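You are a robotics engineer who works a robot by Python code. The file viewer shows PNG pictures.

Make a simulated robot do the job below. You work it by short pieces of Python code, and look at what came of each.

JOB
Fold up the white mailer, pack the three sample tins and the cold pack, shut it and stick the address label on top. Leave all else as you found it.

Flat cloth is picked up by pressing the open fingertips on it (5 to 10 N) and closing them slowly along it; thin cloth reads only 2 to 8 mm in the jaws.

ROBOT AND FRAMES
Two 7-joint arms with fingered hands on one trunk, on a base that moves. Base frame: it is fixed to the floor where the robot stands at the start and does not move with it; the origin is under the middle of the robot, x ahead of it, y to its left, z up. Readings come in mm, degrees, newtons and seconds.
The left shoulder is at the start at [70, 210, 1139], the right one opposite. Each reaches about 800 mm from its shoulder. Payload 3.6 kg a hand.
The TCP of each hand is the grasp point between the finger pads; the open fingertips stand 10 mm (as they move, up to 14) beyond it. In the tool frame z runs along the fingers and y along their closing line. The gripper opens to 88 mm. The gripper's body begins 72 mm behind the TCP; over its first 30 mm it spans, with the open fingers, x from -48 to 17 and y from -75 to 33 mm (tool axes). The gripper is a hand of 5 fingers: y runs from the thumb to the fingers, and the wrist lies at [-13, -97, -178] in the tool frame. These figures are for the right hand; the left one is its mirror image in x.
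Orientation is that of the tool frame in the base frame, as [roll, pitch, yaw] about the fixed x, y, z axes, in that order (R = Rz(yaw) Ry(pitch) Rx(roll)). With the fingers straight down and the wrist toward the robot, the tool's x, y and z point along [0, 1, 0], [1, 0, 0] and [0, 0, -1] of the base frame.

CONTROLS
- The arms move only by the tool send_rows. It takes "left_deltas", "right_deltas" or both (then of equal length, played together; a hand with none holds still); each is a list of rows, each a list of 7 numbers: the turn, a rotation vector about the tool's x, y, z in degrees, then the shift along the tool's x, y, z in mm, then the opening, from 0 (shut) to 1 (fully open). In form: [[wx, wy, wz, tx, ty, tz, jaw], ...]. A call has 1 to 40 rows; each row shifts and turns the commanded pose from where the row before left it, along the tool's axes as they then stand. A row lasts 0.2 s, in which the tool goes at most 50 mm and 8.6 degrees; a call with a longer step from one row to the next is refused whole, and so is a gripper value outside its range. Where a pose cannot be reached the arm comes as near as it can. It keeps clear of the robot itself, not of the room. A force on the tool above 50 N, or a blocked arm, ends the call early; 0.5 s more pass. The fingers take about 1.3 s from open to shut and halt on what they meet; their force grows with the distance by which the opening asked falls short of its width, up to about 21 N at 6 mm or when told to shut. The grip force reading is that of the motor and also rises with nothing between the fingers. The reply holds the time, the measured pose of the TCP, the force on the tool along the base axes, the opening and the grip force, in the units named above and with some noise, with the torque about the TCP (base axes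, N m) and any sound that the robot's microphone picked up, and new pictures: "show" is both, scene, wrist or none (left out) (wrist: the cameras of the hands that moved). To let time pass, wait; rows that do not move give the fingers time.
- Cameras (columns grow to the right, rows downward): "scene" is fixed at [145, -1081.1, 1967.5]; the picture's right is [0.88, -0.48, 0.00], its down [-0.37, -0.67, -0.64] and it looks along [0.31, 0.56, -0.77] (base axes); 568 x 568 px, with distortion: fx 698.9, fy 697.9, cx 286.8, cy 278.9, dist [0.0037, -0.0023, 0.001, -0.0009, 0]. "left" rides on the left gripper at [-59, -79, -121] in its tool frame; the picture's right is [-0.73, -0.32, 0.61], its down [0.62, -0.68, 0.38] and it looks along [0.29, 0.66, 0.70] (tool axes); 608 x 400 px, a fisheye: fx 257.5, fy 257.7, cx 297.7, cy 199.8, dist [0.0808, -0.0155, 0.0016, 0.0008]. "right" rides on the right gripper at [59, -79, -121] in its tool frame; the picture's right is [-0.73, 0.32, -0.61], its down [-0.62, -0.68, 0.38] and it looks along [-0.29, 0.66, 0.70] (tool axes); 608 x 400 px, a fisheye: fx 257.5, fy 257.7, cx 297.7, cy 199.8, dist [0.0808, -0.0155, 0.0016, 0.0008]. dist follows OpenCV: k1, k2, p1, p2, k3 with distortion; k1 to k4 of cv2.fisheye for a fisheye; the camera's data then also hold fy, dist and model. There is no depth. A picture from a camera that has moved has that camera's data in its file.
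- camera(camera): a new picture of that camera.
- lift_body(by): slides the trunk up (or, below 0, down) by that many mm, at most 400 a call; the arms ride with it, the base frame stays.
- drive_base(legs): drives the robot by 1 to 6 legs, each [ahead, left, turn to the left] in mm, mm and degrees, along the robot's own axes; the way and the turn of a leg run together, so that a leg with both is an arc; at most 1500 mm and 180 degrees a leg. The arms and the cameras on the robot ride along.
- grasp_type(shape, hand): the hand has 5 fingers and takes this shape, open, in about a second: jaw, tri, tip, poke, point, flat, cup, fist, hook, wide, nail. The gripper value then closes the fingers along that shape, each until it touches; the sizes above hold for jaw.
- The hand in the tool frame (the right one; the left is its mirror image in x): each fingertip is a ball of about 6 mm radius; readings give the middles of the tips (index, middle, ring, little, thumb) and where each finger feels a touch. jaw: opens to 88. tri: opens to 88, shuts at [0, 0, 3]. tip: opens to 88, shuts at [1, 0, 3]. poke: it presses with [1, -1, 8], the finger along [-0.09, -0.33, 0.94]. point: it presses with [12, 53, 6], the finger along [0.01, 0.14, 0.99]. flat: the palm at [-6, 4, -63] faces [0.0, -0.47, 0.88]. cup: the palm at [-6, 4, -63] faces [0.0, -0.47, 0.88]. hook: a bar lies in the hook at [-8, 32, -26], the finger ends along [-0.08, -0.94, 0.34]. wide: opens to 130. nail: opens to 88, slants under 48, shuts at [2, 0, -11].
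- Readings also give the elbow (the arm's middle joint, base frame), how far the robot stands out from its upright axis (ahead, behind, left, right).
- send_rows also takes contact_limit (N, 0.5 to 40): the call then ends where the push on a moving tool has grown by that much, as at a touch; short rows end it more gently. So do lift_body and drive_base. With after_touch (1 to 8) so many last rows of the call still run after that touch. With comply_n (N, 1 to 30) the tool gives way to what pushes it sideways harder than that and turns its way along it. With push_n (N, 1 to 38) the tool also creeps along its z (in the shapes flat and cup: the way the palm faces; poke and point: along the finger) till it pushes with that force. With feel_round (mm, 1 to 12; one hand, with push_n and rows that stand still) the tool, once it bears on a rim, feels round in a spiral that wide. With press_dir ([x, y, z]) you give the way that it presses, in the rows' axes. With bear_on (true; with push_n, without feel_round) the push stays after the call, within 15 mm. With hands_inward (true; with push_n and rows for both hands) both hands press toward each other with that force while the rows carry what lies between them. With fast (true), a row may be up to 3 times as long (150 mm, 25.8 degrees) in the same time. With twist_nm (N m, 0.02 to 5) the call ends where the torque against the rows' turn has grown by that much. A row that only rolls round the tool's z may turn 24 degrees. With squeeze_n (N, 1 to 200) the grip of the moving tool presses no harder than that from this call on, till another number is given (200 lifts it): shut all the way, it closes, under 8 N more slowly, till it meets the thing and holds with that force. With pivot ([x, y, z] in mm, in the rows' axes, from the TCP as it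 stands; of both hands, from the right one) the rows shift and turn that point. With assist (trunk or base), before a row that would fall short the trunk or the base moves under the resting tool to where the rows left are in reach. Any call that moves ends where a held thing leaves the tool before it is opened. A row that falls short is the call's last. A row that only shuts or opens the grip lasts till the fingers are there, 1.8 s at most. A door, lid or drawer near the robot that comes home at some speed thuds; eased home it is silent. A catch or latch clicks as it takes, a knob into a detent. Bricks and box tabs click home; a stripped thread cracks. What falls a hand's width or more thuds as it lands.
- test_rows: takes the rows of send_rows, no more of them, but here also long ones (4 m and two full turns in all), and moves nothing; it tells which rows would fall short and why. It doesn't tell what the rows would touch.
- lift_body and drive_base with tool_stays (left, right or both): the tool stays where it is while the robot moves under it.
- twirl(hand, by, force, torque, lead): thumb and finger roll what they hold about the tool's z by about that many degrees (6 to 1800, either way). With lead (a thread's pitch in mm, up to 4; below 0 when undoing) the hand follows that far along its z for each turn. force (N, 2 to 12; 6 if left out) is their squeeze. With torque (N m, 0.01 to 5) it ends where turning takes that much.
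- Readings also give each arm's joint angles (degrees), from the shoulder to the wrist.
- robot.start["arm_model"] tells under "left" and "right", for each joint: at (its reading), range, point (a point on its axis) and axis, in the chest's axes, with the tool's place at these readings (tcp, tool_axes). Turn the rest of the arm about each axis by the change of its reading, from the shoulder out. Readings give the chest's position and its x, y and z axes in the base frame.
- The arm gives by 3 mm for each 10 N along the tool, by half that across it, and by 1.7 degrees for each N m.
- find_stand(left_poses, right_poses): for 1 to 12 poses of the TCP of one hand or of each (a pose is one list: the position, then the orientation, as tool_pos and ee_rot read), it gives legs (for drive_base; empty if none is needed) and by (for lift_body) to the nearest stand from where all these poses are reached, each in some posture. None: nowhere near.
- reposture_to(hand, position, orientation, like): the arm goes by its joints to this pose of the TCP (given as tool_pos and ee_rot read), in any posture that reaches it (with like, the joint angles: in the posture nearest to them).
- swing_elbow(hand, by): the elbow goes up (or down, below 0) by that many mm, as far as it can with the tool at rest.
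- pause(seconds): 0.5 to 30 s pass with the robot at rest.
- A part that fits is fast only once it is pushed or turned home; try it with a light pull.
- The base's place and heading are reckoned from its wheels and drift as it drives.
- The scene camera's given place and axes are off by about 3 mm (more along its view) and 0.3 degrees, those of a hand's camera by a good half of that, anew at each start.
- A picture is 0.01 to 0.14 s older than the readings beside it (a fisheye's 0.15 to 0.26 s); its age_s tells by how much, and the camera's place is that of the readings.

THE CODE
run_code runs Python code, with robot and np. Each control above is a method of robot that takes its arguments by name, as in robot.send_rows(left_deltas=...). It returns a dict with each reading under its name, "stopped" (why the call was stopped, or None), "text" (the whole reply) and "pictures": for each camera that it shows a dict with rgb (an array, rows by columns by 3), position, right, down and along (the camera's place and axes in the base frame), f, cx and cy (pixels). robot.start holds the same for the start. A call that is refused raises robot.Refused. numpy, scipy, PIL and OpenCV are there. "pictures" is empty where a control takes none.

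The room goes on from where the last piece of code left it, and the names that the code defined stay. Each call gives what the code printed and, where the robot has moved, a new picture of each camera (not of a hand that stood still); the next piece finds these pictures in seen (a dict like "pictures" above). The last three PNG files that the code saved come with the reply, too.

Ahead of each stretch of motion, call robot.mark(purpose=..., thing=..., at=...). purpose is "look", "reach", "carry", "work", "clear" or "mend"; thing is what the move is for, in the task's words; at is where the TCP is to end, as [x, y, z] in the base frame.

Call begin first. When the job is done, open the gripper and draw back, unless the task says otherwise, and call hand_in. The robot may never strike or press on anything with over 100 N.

Request:
begin()

```text
The code runs in /workdir/runs/start0.
time_s: 0.0
left_tool_pos: [473.7, 426.8, 1009.5]
left_ee_rot: [-179.9, 0.0, 90.0]
left_force: [0.8, -0.1, -0.8]
left_torque: [-0.03, 0.0, -0.03]
left_opening: 87.4
left_finger_force: 0.0
left_shape: jaw
left_fingertips: [[-5.0, 49.0, 1.9], [9.1, 49.2, 2.9], [22.7, 50.3, 0.5], [36.1, 48.5, -16.3], [1.1, -49.5, 1.5]]
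left_joint angles: [69.6, 90.5, -60.7, 111.4, 79.4, -63.8, 23.5]
left_elbow: [96.1, 518.6, 1146.4]
right_tool_pos: [316.8, -595.9, 1017.2]
right_ee_rot: [-179.9, 0.0, 90.0]
right_force: [-0.6, -0.7, 0.5]
right_torque: [-0.01, 0.01, -0.01]
right_opening: 87.6
right_finger_force: 0.1
right_shape: jaw
right_fingertips: [[4.9, 48.4, 1.5], [-8.9, 50.5, 2.7], [-23.7, 50.1, -0.5], [-36.2, 47.7, -15.1], [0.0, -50.0, 1.7]]
right_joint angles: [70.1, 120.1, -71.1, 100.1, 113.4, -54.9, -22.7]
right_elbow: [-49.1, -491.7, 1190.6]
trunk travel left (down, up): [-675.0, 265.0]
robot x, y, heading: [2.1, -0.5, -0.0]
stands out: [537.0, 267.0, 577.0, 657.0]
chest position: [0.7, 0.0, 1139.0]
chest axes: [[1.0, 0.0, -0.001], [0.0, 1.0, 0.0003], [0.001, -0.0003, 1.0]]
at 0 s; pictures: scene, right, left
```

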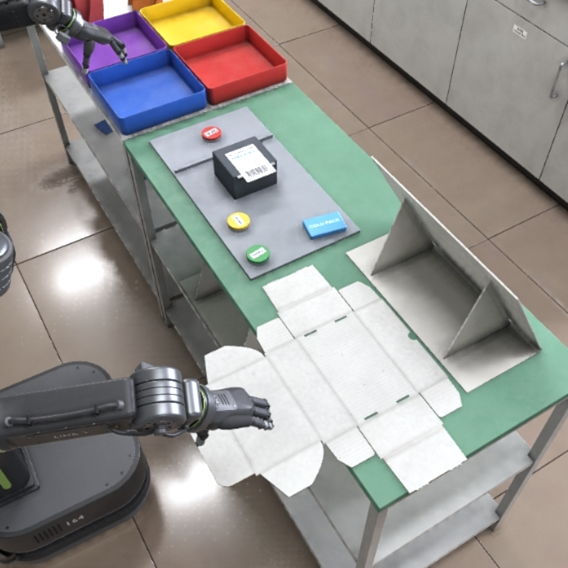

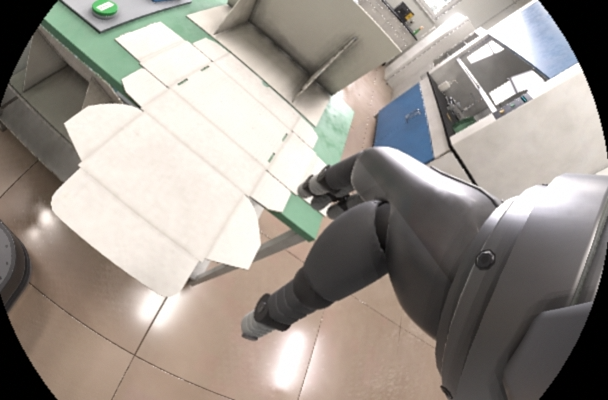

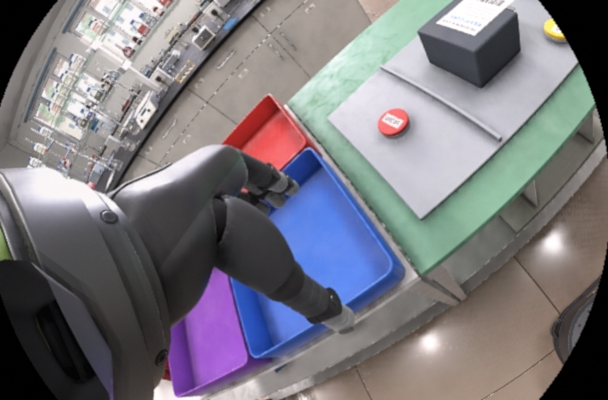

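```python
import numpy as np, cv2
from PIL import Image
print(robot.start.keys())
P = robot.start['pictures']
for k,v in P.items():
    print(k, {a:(b if a!='rgb' else b.shape) for a,b in v.items()})
print(robot.start['arm_model'])
def crop(img, box, s, name):
    im = Image.fromarray(img).crop(box)
    im = im.resize((im.width*s, im.height*s), Image.LANCZOS)
    im.save(name)
crop(P['scene']['rgb'], (180,230,568,520), 4, 'a.png')
crop(P['scene']['rgb'], (130,90,400,300), 5, 'b.png')
crop(P['right']['rgb'], (0,0,420,320), 4, 'c.png')
```

```text
dict_keys(['stopped', 'text', 'time_s', 'left_tool_pos', 'left_ee_rot', 'left_force', 'left_torque', 'left_opening', 'left_finger_force', 'left_shape', 'left_fingertips', 'left_joint angles', 'left_elbow', 'right_tool_pos', 'right_ee_rot', 'right_force', 'right_torque', 'right_opening', 'right_finger_force', 'right_shape', 'right_fingertips', 'right_joint angles', 'right_elbow', 'trunk travel left (down, up)', 'robot x, y, heading', 'stands out', 'chest position', 'chest axes', 'pictures', 'arm_model'])
scene {'position': array([  145. , -1081.1,  1967.5]), 'right': array([ 0.877 , -0.4804,  0.    ]), 'down': array([-0.3685, -0.6727, -0.6416]), 'along': array([ 0.3083,  0.5627, -0.767 ]), 'f': 698.9, 'cx': 286.8, 'cy': 278.9, 'fy': 697.9, 'dist': array([ 0.0037, -0.0023,  0.001 , -0.0009,  0.    ]), 'model': 'radial', 'age_s': 0.025, 'rgb': (568, 568, 3)}
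right {'position': array([ 238.1, -535.2, 1139.5]), 'right': array([ 0.3237, -0.7263,  0.6064]), 'down': array([-0.6818, -0.6234, -0.3827]), 'along': array([ 0.656 , -0.2896, -0.697 ]), 'f': 257.5, 'cx': 297.7, 'cy': 199.8, 'fy': 257.7, 'dist': array([ 0.0808, -0.0155,  0.0016,  0.0008]), 'model': 'fisheye', 'age_s': 0.219, 'rgb': (400, 608, 3)}
left {'position': array([ 393.5,  368.2, 1130.7]), 'right': array([-0.3233, -0.7256, -0.6074]), 'down': array([-0.681 ,  0.624 , -0.3831]), 'along': array([ 0.657 ,  0.2898, -0.696 ]), 'f': 257.5, 'cx': 297.7, 'cy': 199.8, 'fy': 257.7, 'dist': array([ 0.0808, -0.0155,  0.0016,  0.0008]), 'model': 'fisheye', 'age_s': 0.16, 'rgb': (400, 608, 3)}
{'left': {'at': [69.56, 90.5, -60.71, 111.43, 79.36, -63.78, 23.53], 'range': [[-66.0, 170.0], [-23.0, 147.0], [-147.0, 147.0], [2.0, 144.0], [-164.0, 164.0], [-81.0, 81.0], [-172.0, 172.0]], 'point': [[68.9, 142.7, 0.2], [68.9, 210.6, 0.2], [68.1, 302.6, 0.4], [95.1, 517.6, 5.5], [191.4, 511.4, 20.6], [374.1, 440.4, 48.9], [407.3, 440.4, 5.0]], 'axis': [[0.0, -1.0, 0.0003], [0.3484, 0.0002, 0.9374], [0.0082, -1.0, -0.0028], [0.1547, 0.004, -0.988], [-0.9226, 0.3583, -0.143], [-0.3188, -0.9168, -0.2405], [-0.6026, 0.0002, 0.7981]], 'slides': [False, False, False, False, False, False, False], 'tcp': [471.2, 427.8, -128.8], 'tool_axes': [[0.0001, 1.0, -0.0001], [1.0, -0.0001, 0.001], [0.001, -0.0001, -1.0]]}, 'right': {'at': [70.06, 120.1, -71.09, 100.09, 113.37, -54.9, -22.68], 'range': [[-66.0, 170.0], [-23.0, 147.0], [-147.0, 147.0], [2.0, 144.0], [-164.0, 164.0], [-81.0, 81.0], [-172.0, 172.0]], 'point': [[68.9, -142.1, 0.2], [68.9, -210.0, 0.3], [25.5, -289.6, 16.0], [-50.2, -489.2, 53.4], [29.2, -545.8, 58.1], [217.1, -608.3, 57.3], [250.3, -608.3, 13.4]], 'axis': [[0.0, -1.0, 0.0003],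 [-0.3402, -0.0002, -0.9403], [-0.4716, -0.8651, 0.1709], [0.0582, 0.1628, 0.9849], [0.9489, -0.3156, -0.004], [-0.3078, -0.9227, -0.232], [0.6026, -0.0004, -0.7981]], 'slides': [False, False, False, False, False, False, False], 'tcp': [314.2, -595.8, -120.4], 'tool_axes': [[0.0001, 1.0, -0.0004], [1.0, -0.0001, 0.0009], [0.0009, -0.0004, -1.0]]}}
at 0 s; pictures: a.png, b.png, c.png
```

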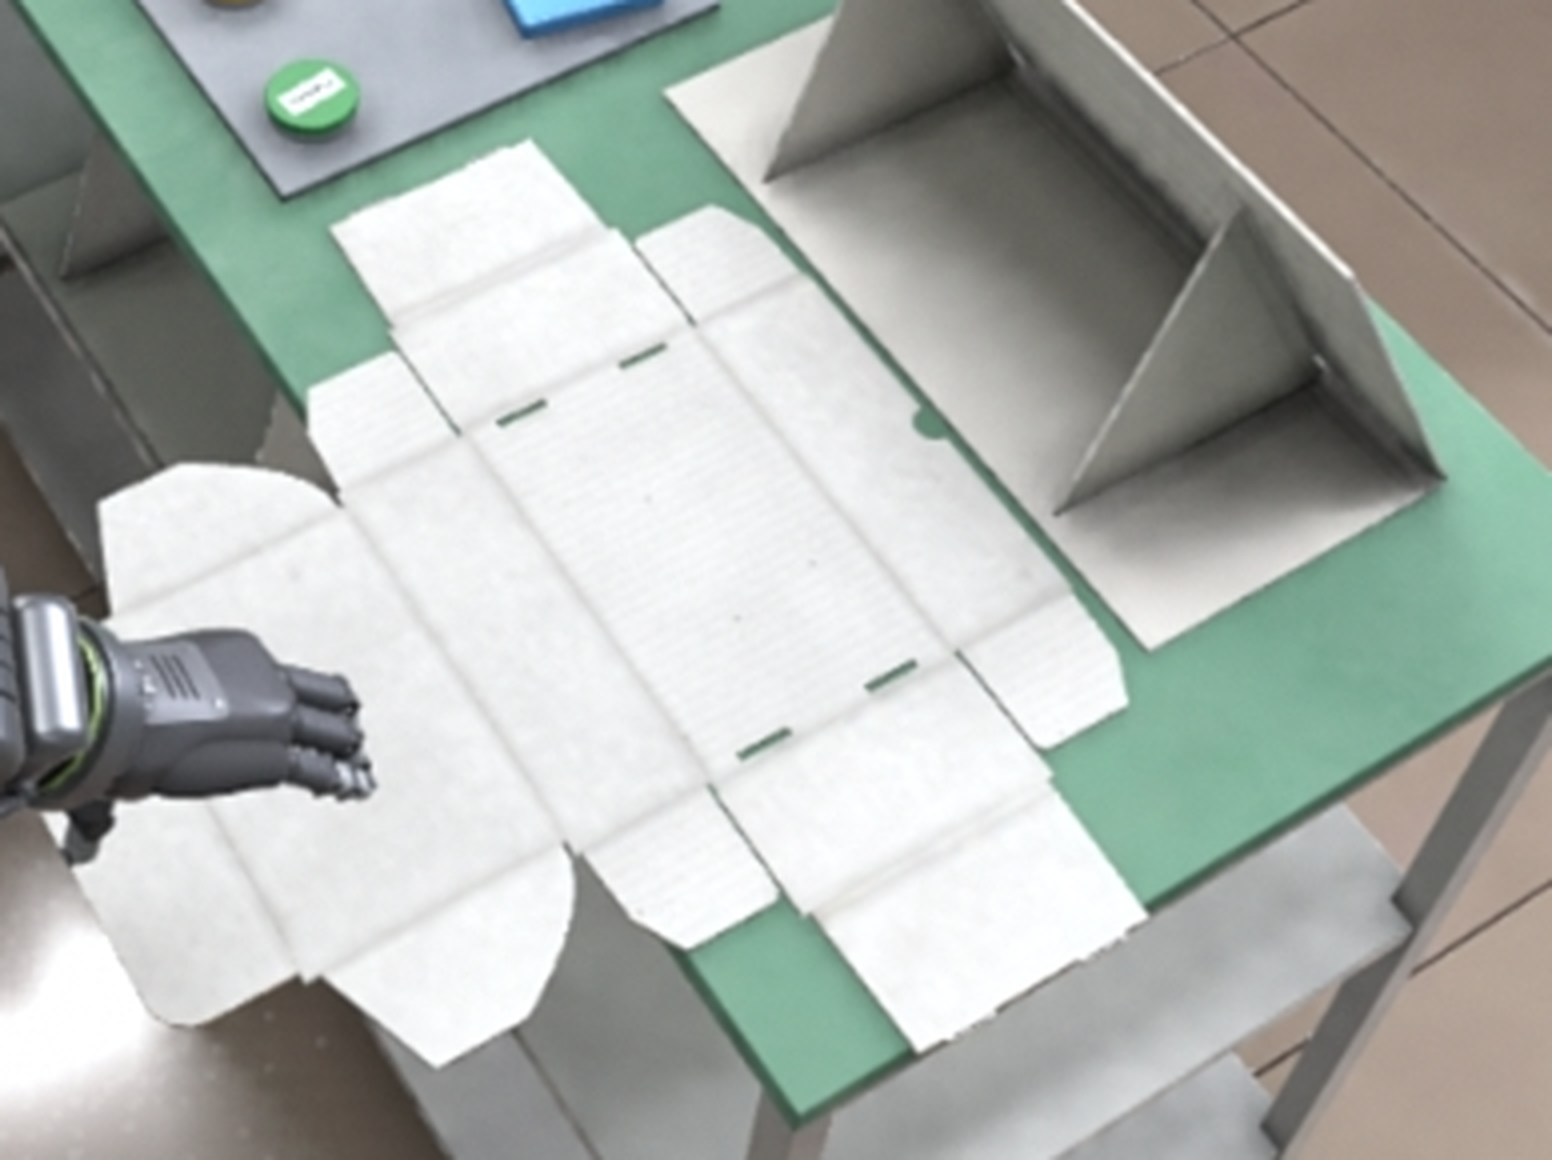

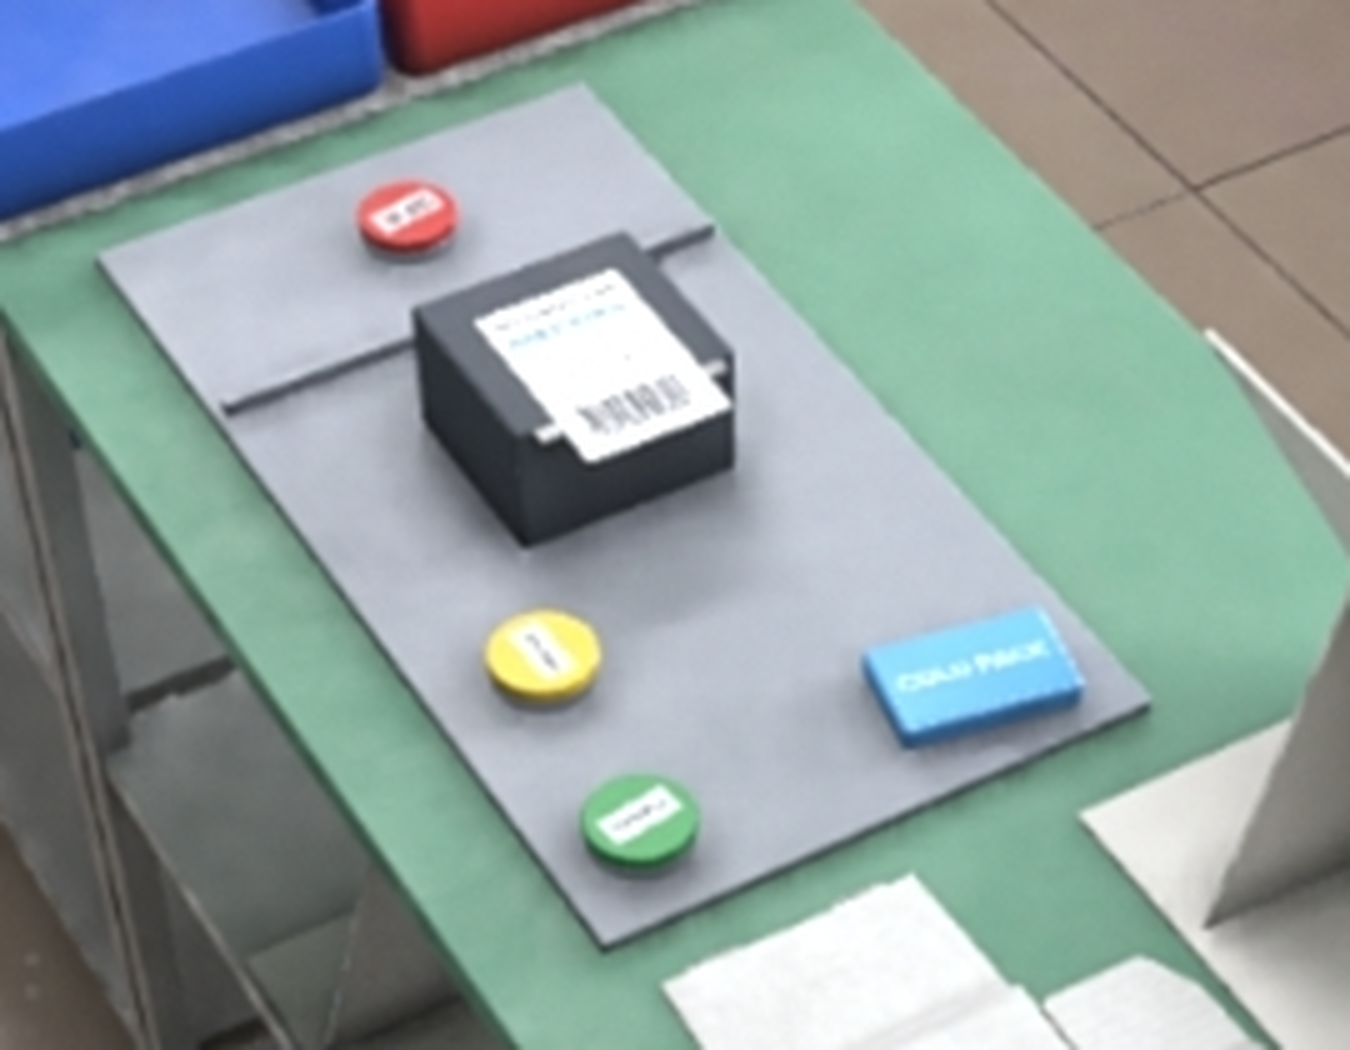

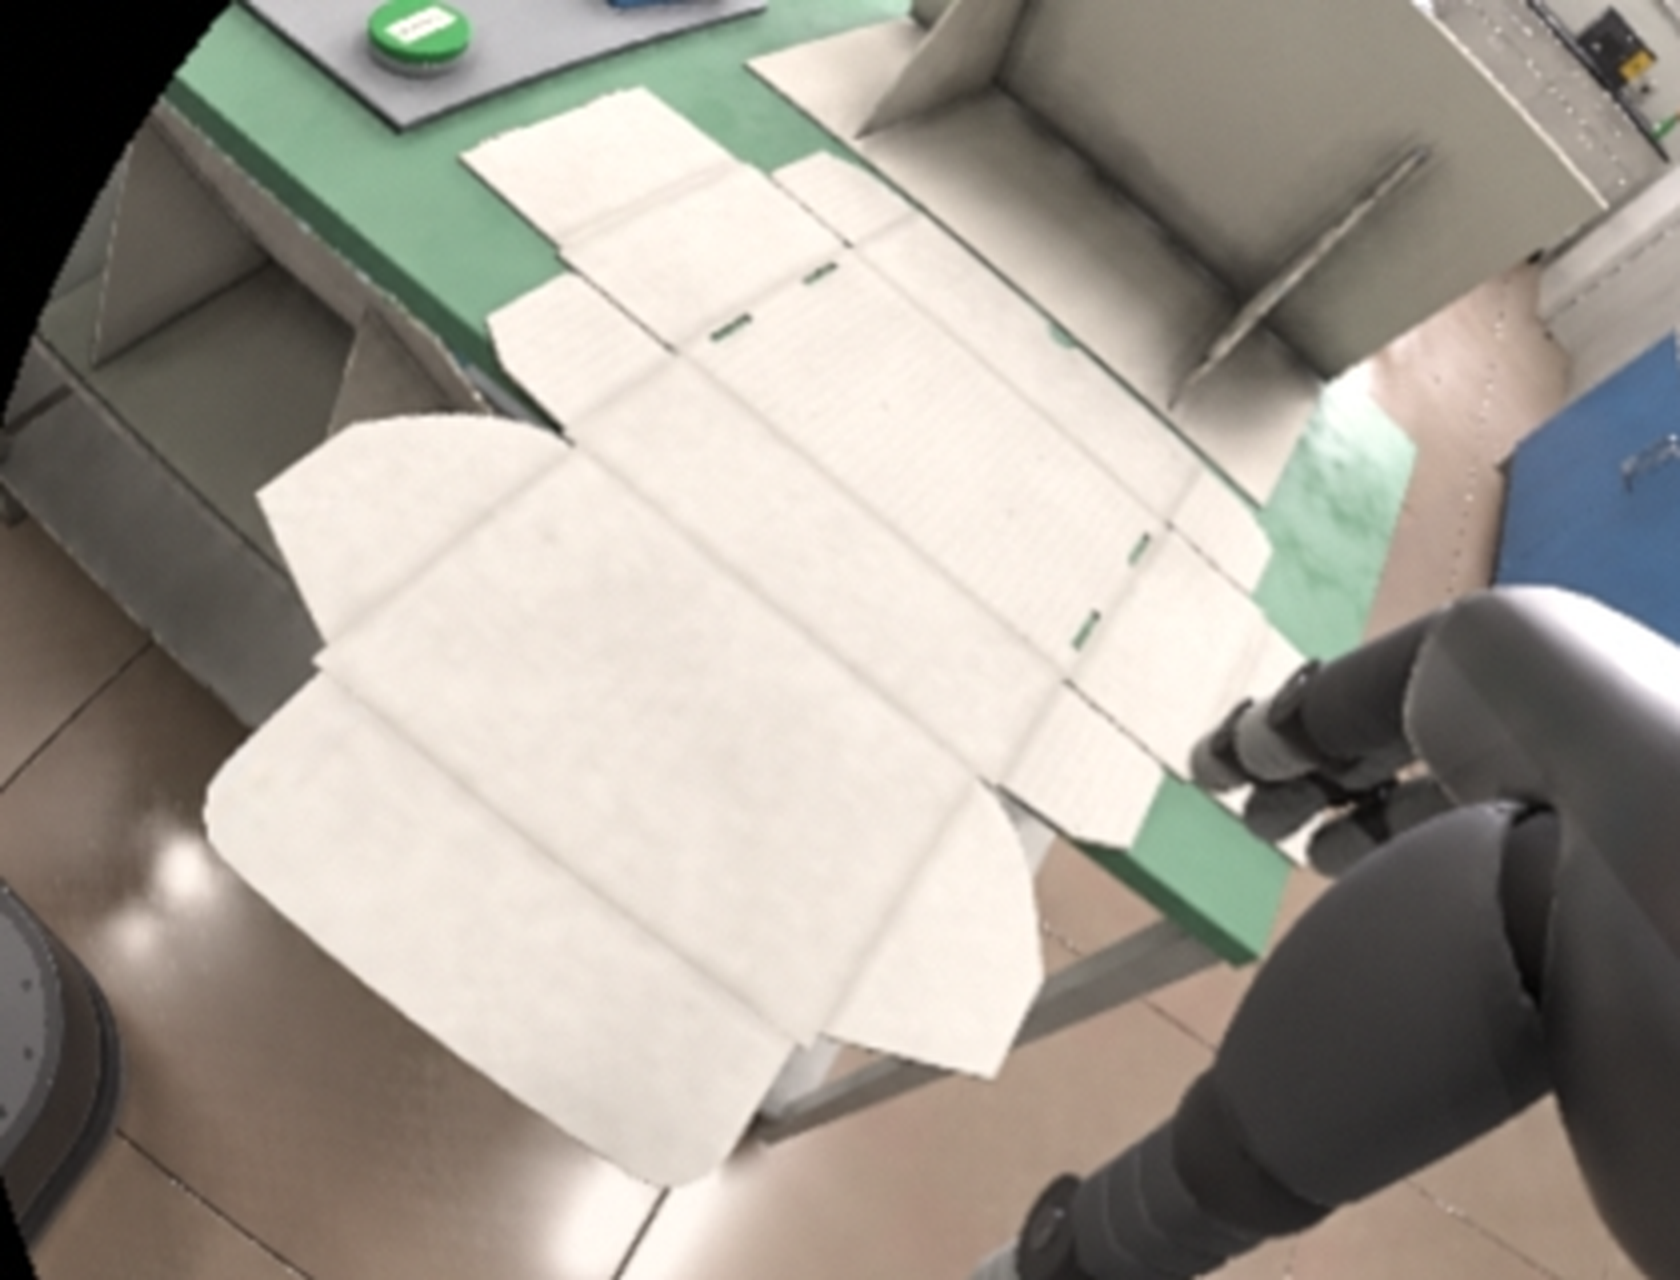

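```python
from scipy.spatial.transform import Rotation as Rot
np.set_printoptions(precision=1, suppress=True, linewidth=160)
def Kmat(c): return np.array([[c['f'],0,c['cx']],[0,c.get('fy',c['f']),c['cy']],[0,0,1.]])
def camR(c): return np.stack([c['right'],c['down'],c['along']],1)
def ray(c,uv):
    p=np.array(uv,float).reshape(1,1,2)
    if c['model']=='fisheye': n=cv2.fisheye.undistortPoints(p,Kmat(c),np.array(c['dist'],float))
    else: n=cv2.undistortPoints(p,Kmat(c),np.array(c['dist'],float))
    d=camR(c)@np.array([n[0,0,0],n[0,0,1],1.]); return np.array(c['position'],float), d/np.linalg.norm(d)
def proj(c,X):
    X=np.array(X,float).reshape(-1,3)
    q=(X-np.array(c['position']))@camR(c)
    if c['model']=='fisheye':
        r=np.hypot(q[:,0],q[:,1]); th=np.arctan2(r,q[:,2]); k=c['dist']
        td=th*(1+k[0]*th**2+k[1]*th**4+k[2]*th**6+k[3]*th**8)
        s=td/np.maximum(r,1e-9)
        return np.stack([c['f']*q[:,0]*s+c['cx'],c['fy']*q[:,1]*s+c['cy']],1)
    uv,_=cv2.projectPoints(q,np.zeros(3),np.zeros(3),Kmat(c),np.array(c['dist'],float)); return uv.reshape(-1,2)
def onz(c,uv,z):
    o,d=ray(c,uv); return o+d*(z-o[2])/d[2]
def onplane(c,uv,ax,val):
    o,d=ray(c,uv); return o+d*(val-o[ax])/d[ax]
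def tri(*obs):
    A=np.zeros((3,3));b=np.zeros(3);rs=[]
    for c,uv in obs:
        o,d=ray(c,uv);M=np.eye(3)-np.outer(d,d);A+=M;b+=M@o;rs.append((o,M))
    X=np.linalg.solve(A,b); return X,[round(float(np.linalg.norm(M@(X-o))),1) for o,M in rs]
def un(uv,box,s): return ((uv[0]+0.5)/s-0.5+box[0],(uv[1]+0.5)/s-0.5+box[1])
S0=P['scene'];R0=P['right'];L0=P['left']
a=lambda u,v:un((u,v),(180,230),4); c_=lambda u,v:un((u,v),(0,0),4); b_=lambda u,v:un((u,v),(130,90),5)
pts={'slotL near':((521,413),(731,328)),'slotL far':((643,355),(820,273)),'slotR near':((764,743),(1086,630)),'slotR far':((891,675),(1139,549)),
'baseLN':((461,436),(675,352)),'baseLF':((694,324),(851,245)),'baseRN':((709,785),(1066,681)),'baseRF':((957,651),(1168,524)),
'innerL near':((331,228),(460,157)),'innerL far':((531,140),(645,88)),
'lidhingeL':((342,505),(573,446)),'lidhingeR':((566,843),(980,779)),'dustL tip':((99,502),(256,494)),'dustR tip':((438,1067),(995,1079)),
'lidcornerR':((305,982),(808,1048)),'tablecorner':((800,1112),(1258,955)),'mat corner':((285,196),(402,127)),'stand cornerL':((664,92),(747,65)),'stand cornerR':((1150,650),(1264,505)),
'earNL':((308,390),(488,317)),'earNR':((689,949),(1130,848)),'green':((312,95),(419,28))}
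for k,(p,q) in pts.items():
    print(k,*tri((S0,a(*p)),(R0,c_(*q))))
crop(L0['rgb'], (300,0,608,300), 5, 'c.png')
```

```text
slotL near [ 584.6 -374.9  807.2] [2.7, 2.7]
slotL far [ 659.2 -372.1  804.9] [2.6, 2.6]
slotR near [ 593.6 -590.2  800.6] [2.7, 2.7]
slotR far [ 666.3 -588.7  801. ] [2.9, 2.9]
baseLN [ 551.7 -370.9  805.9] [3.5, 3.5]
baseLF [ 693.1 -367.3  805.4] [3.2, 3.2]
baseRN [ 559.7 -596.   800.2] [2.9, 2.9]
baseRF [ 701.3 -593.4  800.8] [2.3, 2.3]
innerL near [ 553.4 -224.5  811.2] [1.8, 1.8]
innerL far [ 679.1 -221.6  810.3] [1.4, 1.4]
lidhingeL [ 479.5 -380.1  805.8] [2.6, 2.6]
lidhingeR [ 487.5 -588.9  798.3] [2.9, 2.9]
dustL tip [ 371.2 -329.2  819.5] [2.6, 2.6]
dustR tip [ 385.3 -654.3  796.9] [2.3, 2.3]
lidcornerR [ 354.2 -590.2  793.5] [3.4, 3.4]
tablecorner [ 513.4 -744.4  792.5] [2.8, 2.8]
mat corner [ 540.3 -196.7  815.8] [1.5, 1.5]
stand cornerL [ 764.  -223.9  806.8] [1.3, 1.3]
stand cornerR [ 783.7 -636.3  800.7] [3.4, 3.4]
earNL [ 493.5 -314.8  814.3] [2.6, 2.6]
earNR [ 509.  -660.4  799.4] [2.8, 2.8]
green [ 580.4 -151.   831. ] [1.5, 1.5]
at 0 s; pictures: c.png
```

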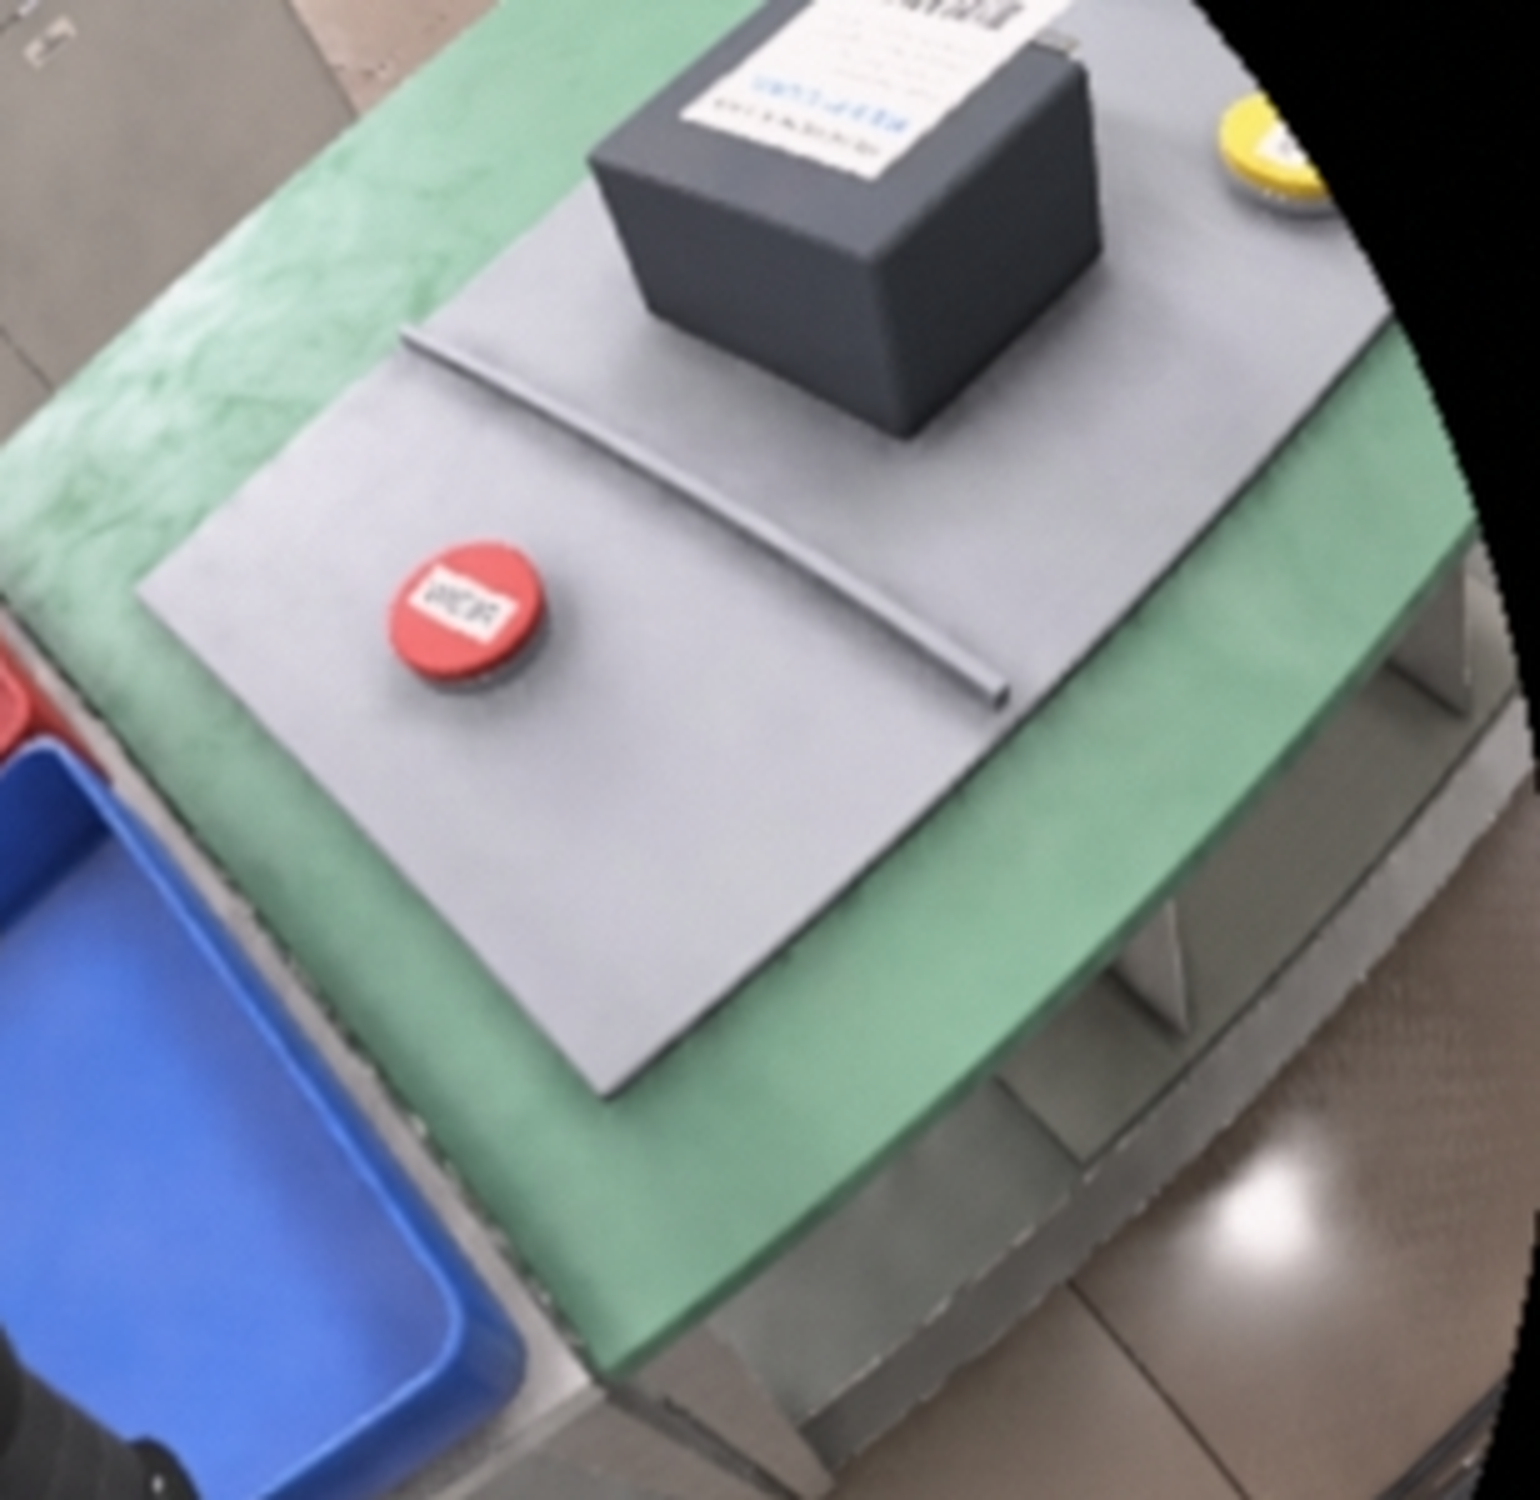

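```python
def avgcam(name,n=6):
    cs=[robot.camera(camera=name)['pictures'][name] for i in range(n)]
    c=dict(cs[-1]); c['rgb']=np.clip(np.mean([x['rgb'].astype(float) for x in cs],0)+.5,0,255).astype(np.uint8)
    for k in ['position','right','down','along']: c[k]=np.mean([x[k] for x in cs],0)
    return c
S0=avgcam('scene');R0=avgcam('right');L0=avgcam('left')
print(R0['position'],L0['position'])
def ortho(c,z,xr,yr,s=2,name=None,grid=50):
    # image up = +x, left = +y
    xs=np.arange(xr[1],xr[0],-1/s); ys=np.arange(yr[1],yr[0],-1/s)
    X,Y=np.meshgrid(xs,ys,indexing='ij')
    uv=proj(c,np.stack([X.ravel(),Y.ravel(),np.full(X.size,z)],1)).reshape(X.shape+(2,)).astype(np.float32)
    im=cv2.remap(c['rgb'],uv[...,0],uv[...,1],cv2.INTER_CUBIC)
    if grid:
        for x in range(int(np.ceil(xr[0]/grid)*grid),int(xr[1])+1,grid):
            r=int((xr[1]-x)*s); cv2.line(im,(0,r),(12,r),(255,0,0),1); cv2.putText(im,str(x),(14,r+4),0,0.45,(255,0,0),1)
            for y in range(int(np.ceil(yr[0]/grid)*grid),int(yr[1])+1,grid):
                cv2.drawMarker(im,(int((yr[1]-y)*s),r),(255,0,0),cv2.MARKER_CROSS,7,1)
        for y in range(int(np.ceil(yr[0]/grid)*grid),int(yr[1])+1,grid):
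            q=int((yr[1]-y)*s); cv2.putText(im,str(y),(q-18,14),0,0.45,(255,0,0),1)
    if name: Image.fromarray(im).save(name)
    return im
ortho(S0,803,(250,950),(-800,-150),2.2,'a.png');ortho(R0,803,(250,950),(-800,-150),2.2,'b.png');ortho(S0,803,(450,1100),(-300,400),2,'c.png');
```

```text
[ 238.1 -535.2 1139.5] [ 393.5  368.2 1130.7]
at 0 s; pictures: a.png, b.png, c.png
```

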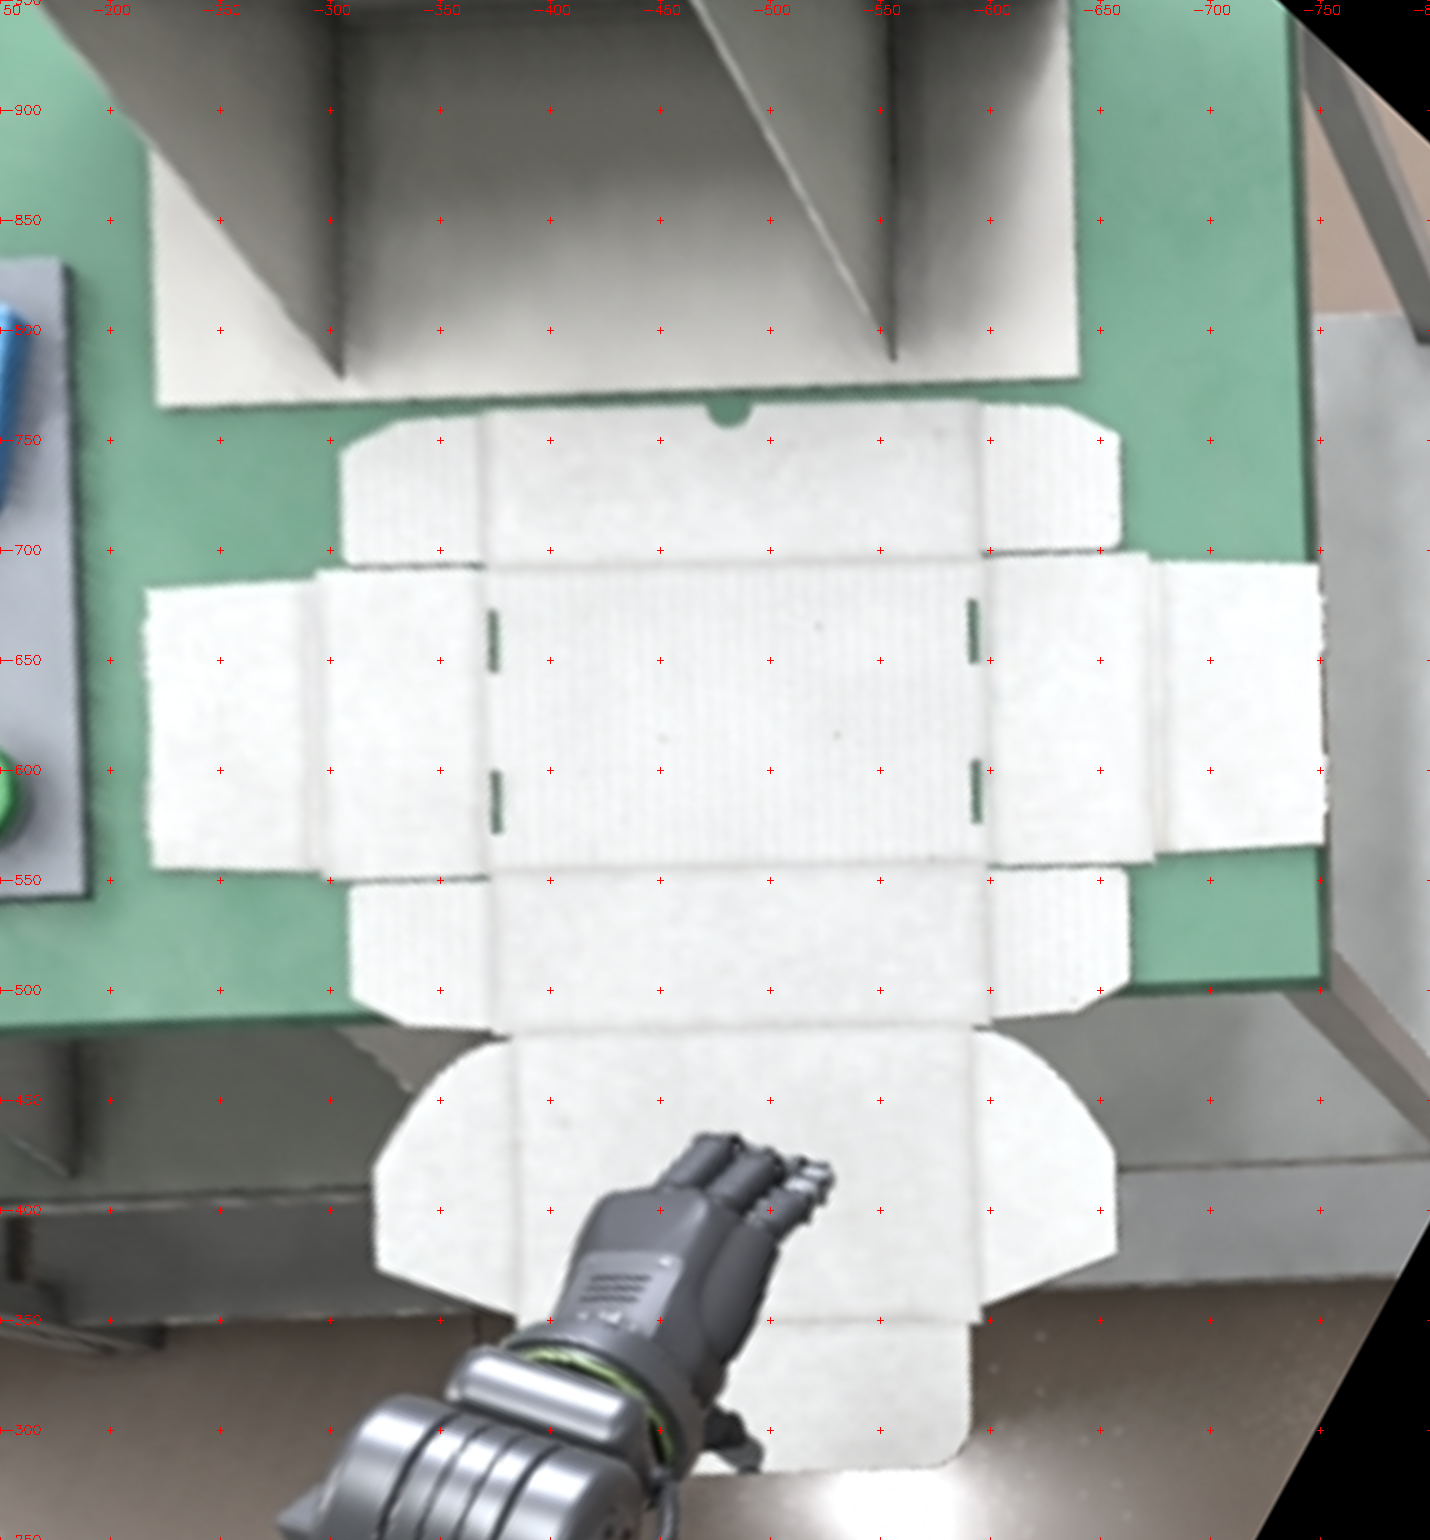

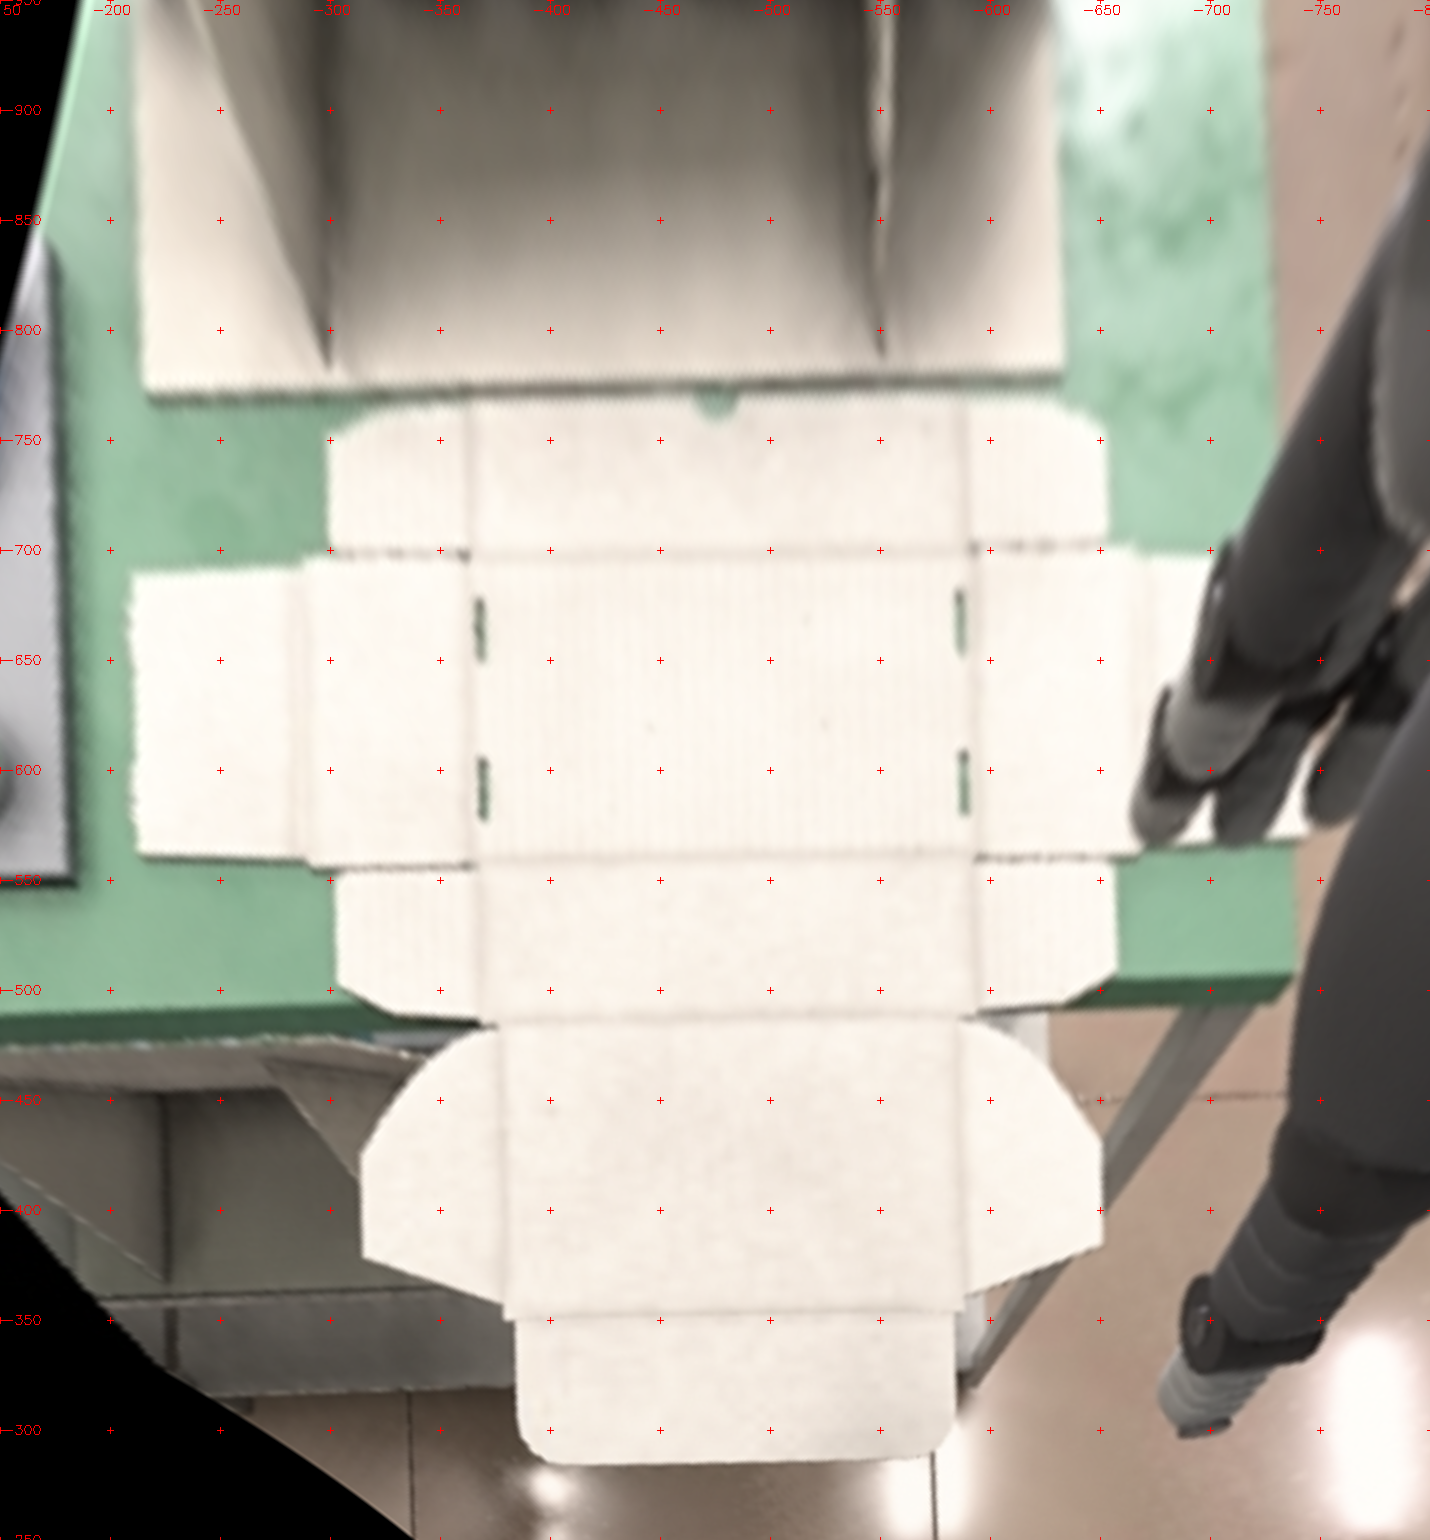

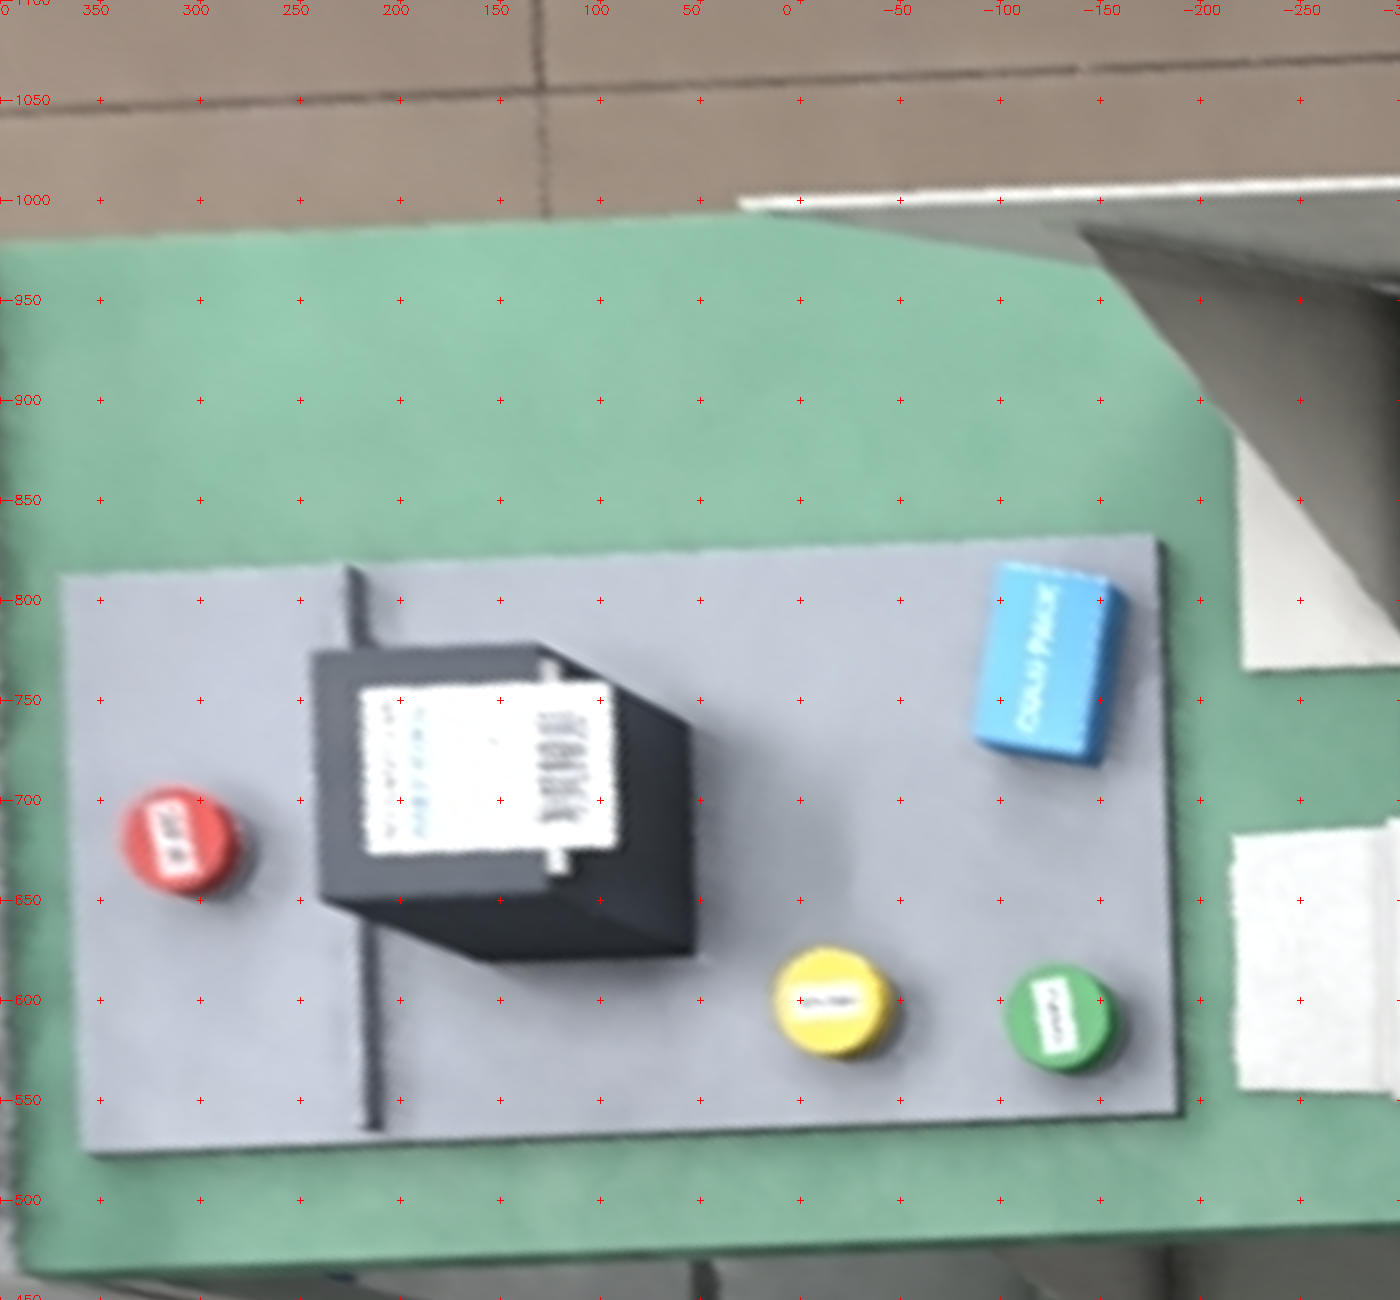

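```python
def crop(img, box, s, name=None, gamma=None, interp=Image.BICUBIC):
    im = Image.fromarray(img).crop(box)
    im = im.resize((im.width*s, im.height*s), interp)
    if name: im.save(name)
    return im
S0=avgcam('scene',12);R0=avgcam('right',12)
crop(S0['rgb'], (245,255,405,365), 10, 'a.png')
crop(S0['rgb'], (315,375,485,515), 9, 'b.png')
crop(R0['rgb'], (105,10,265,120), 10, 'c.png')
```

```text
at 0 s; pictures: a.png, b.png, c.png
```

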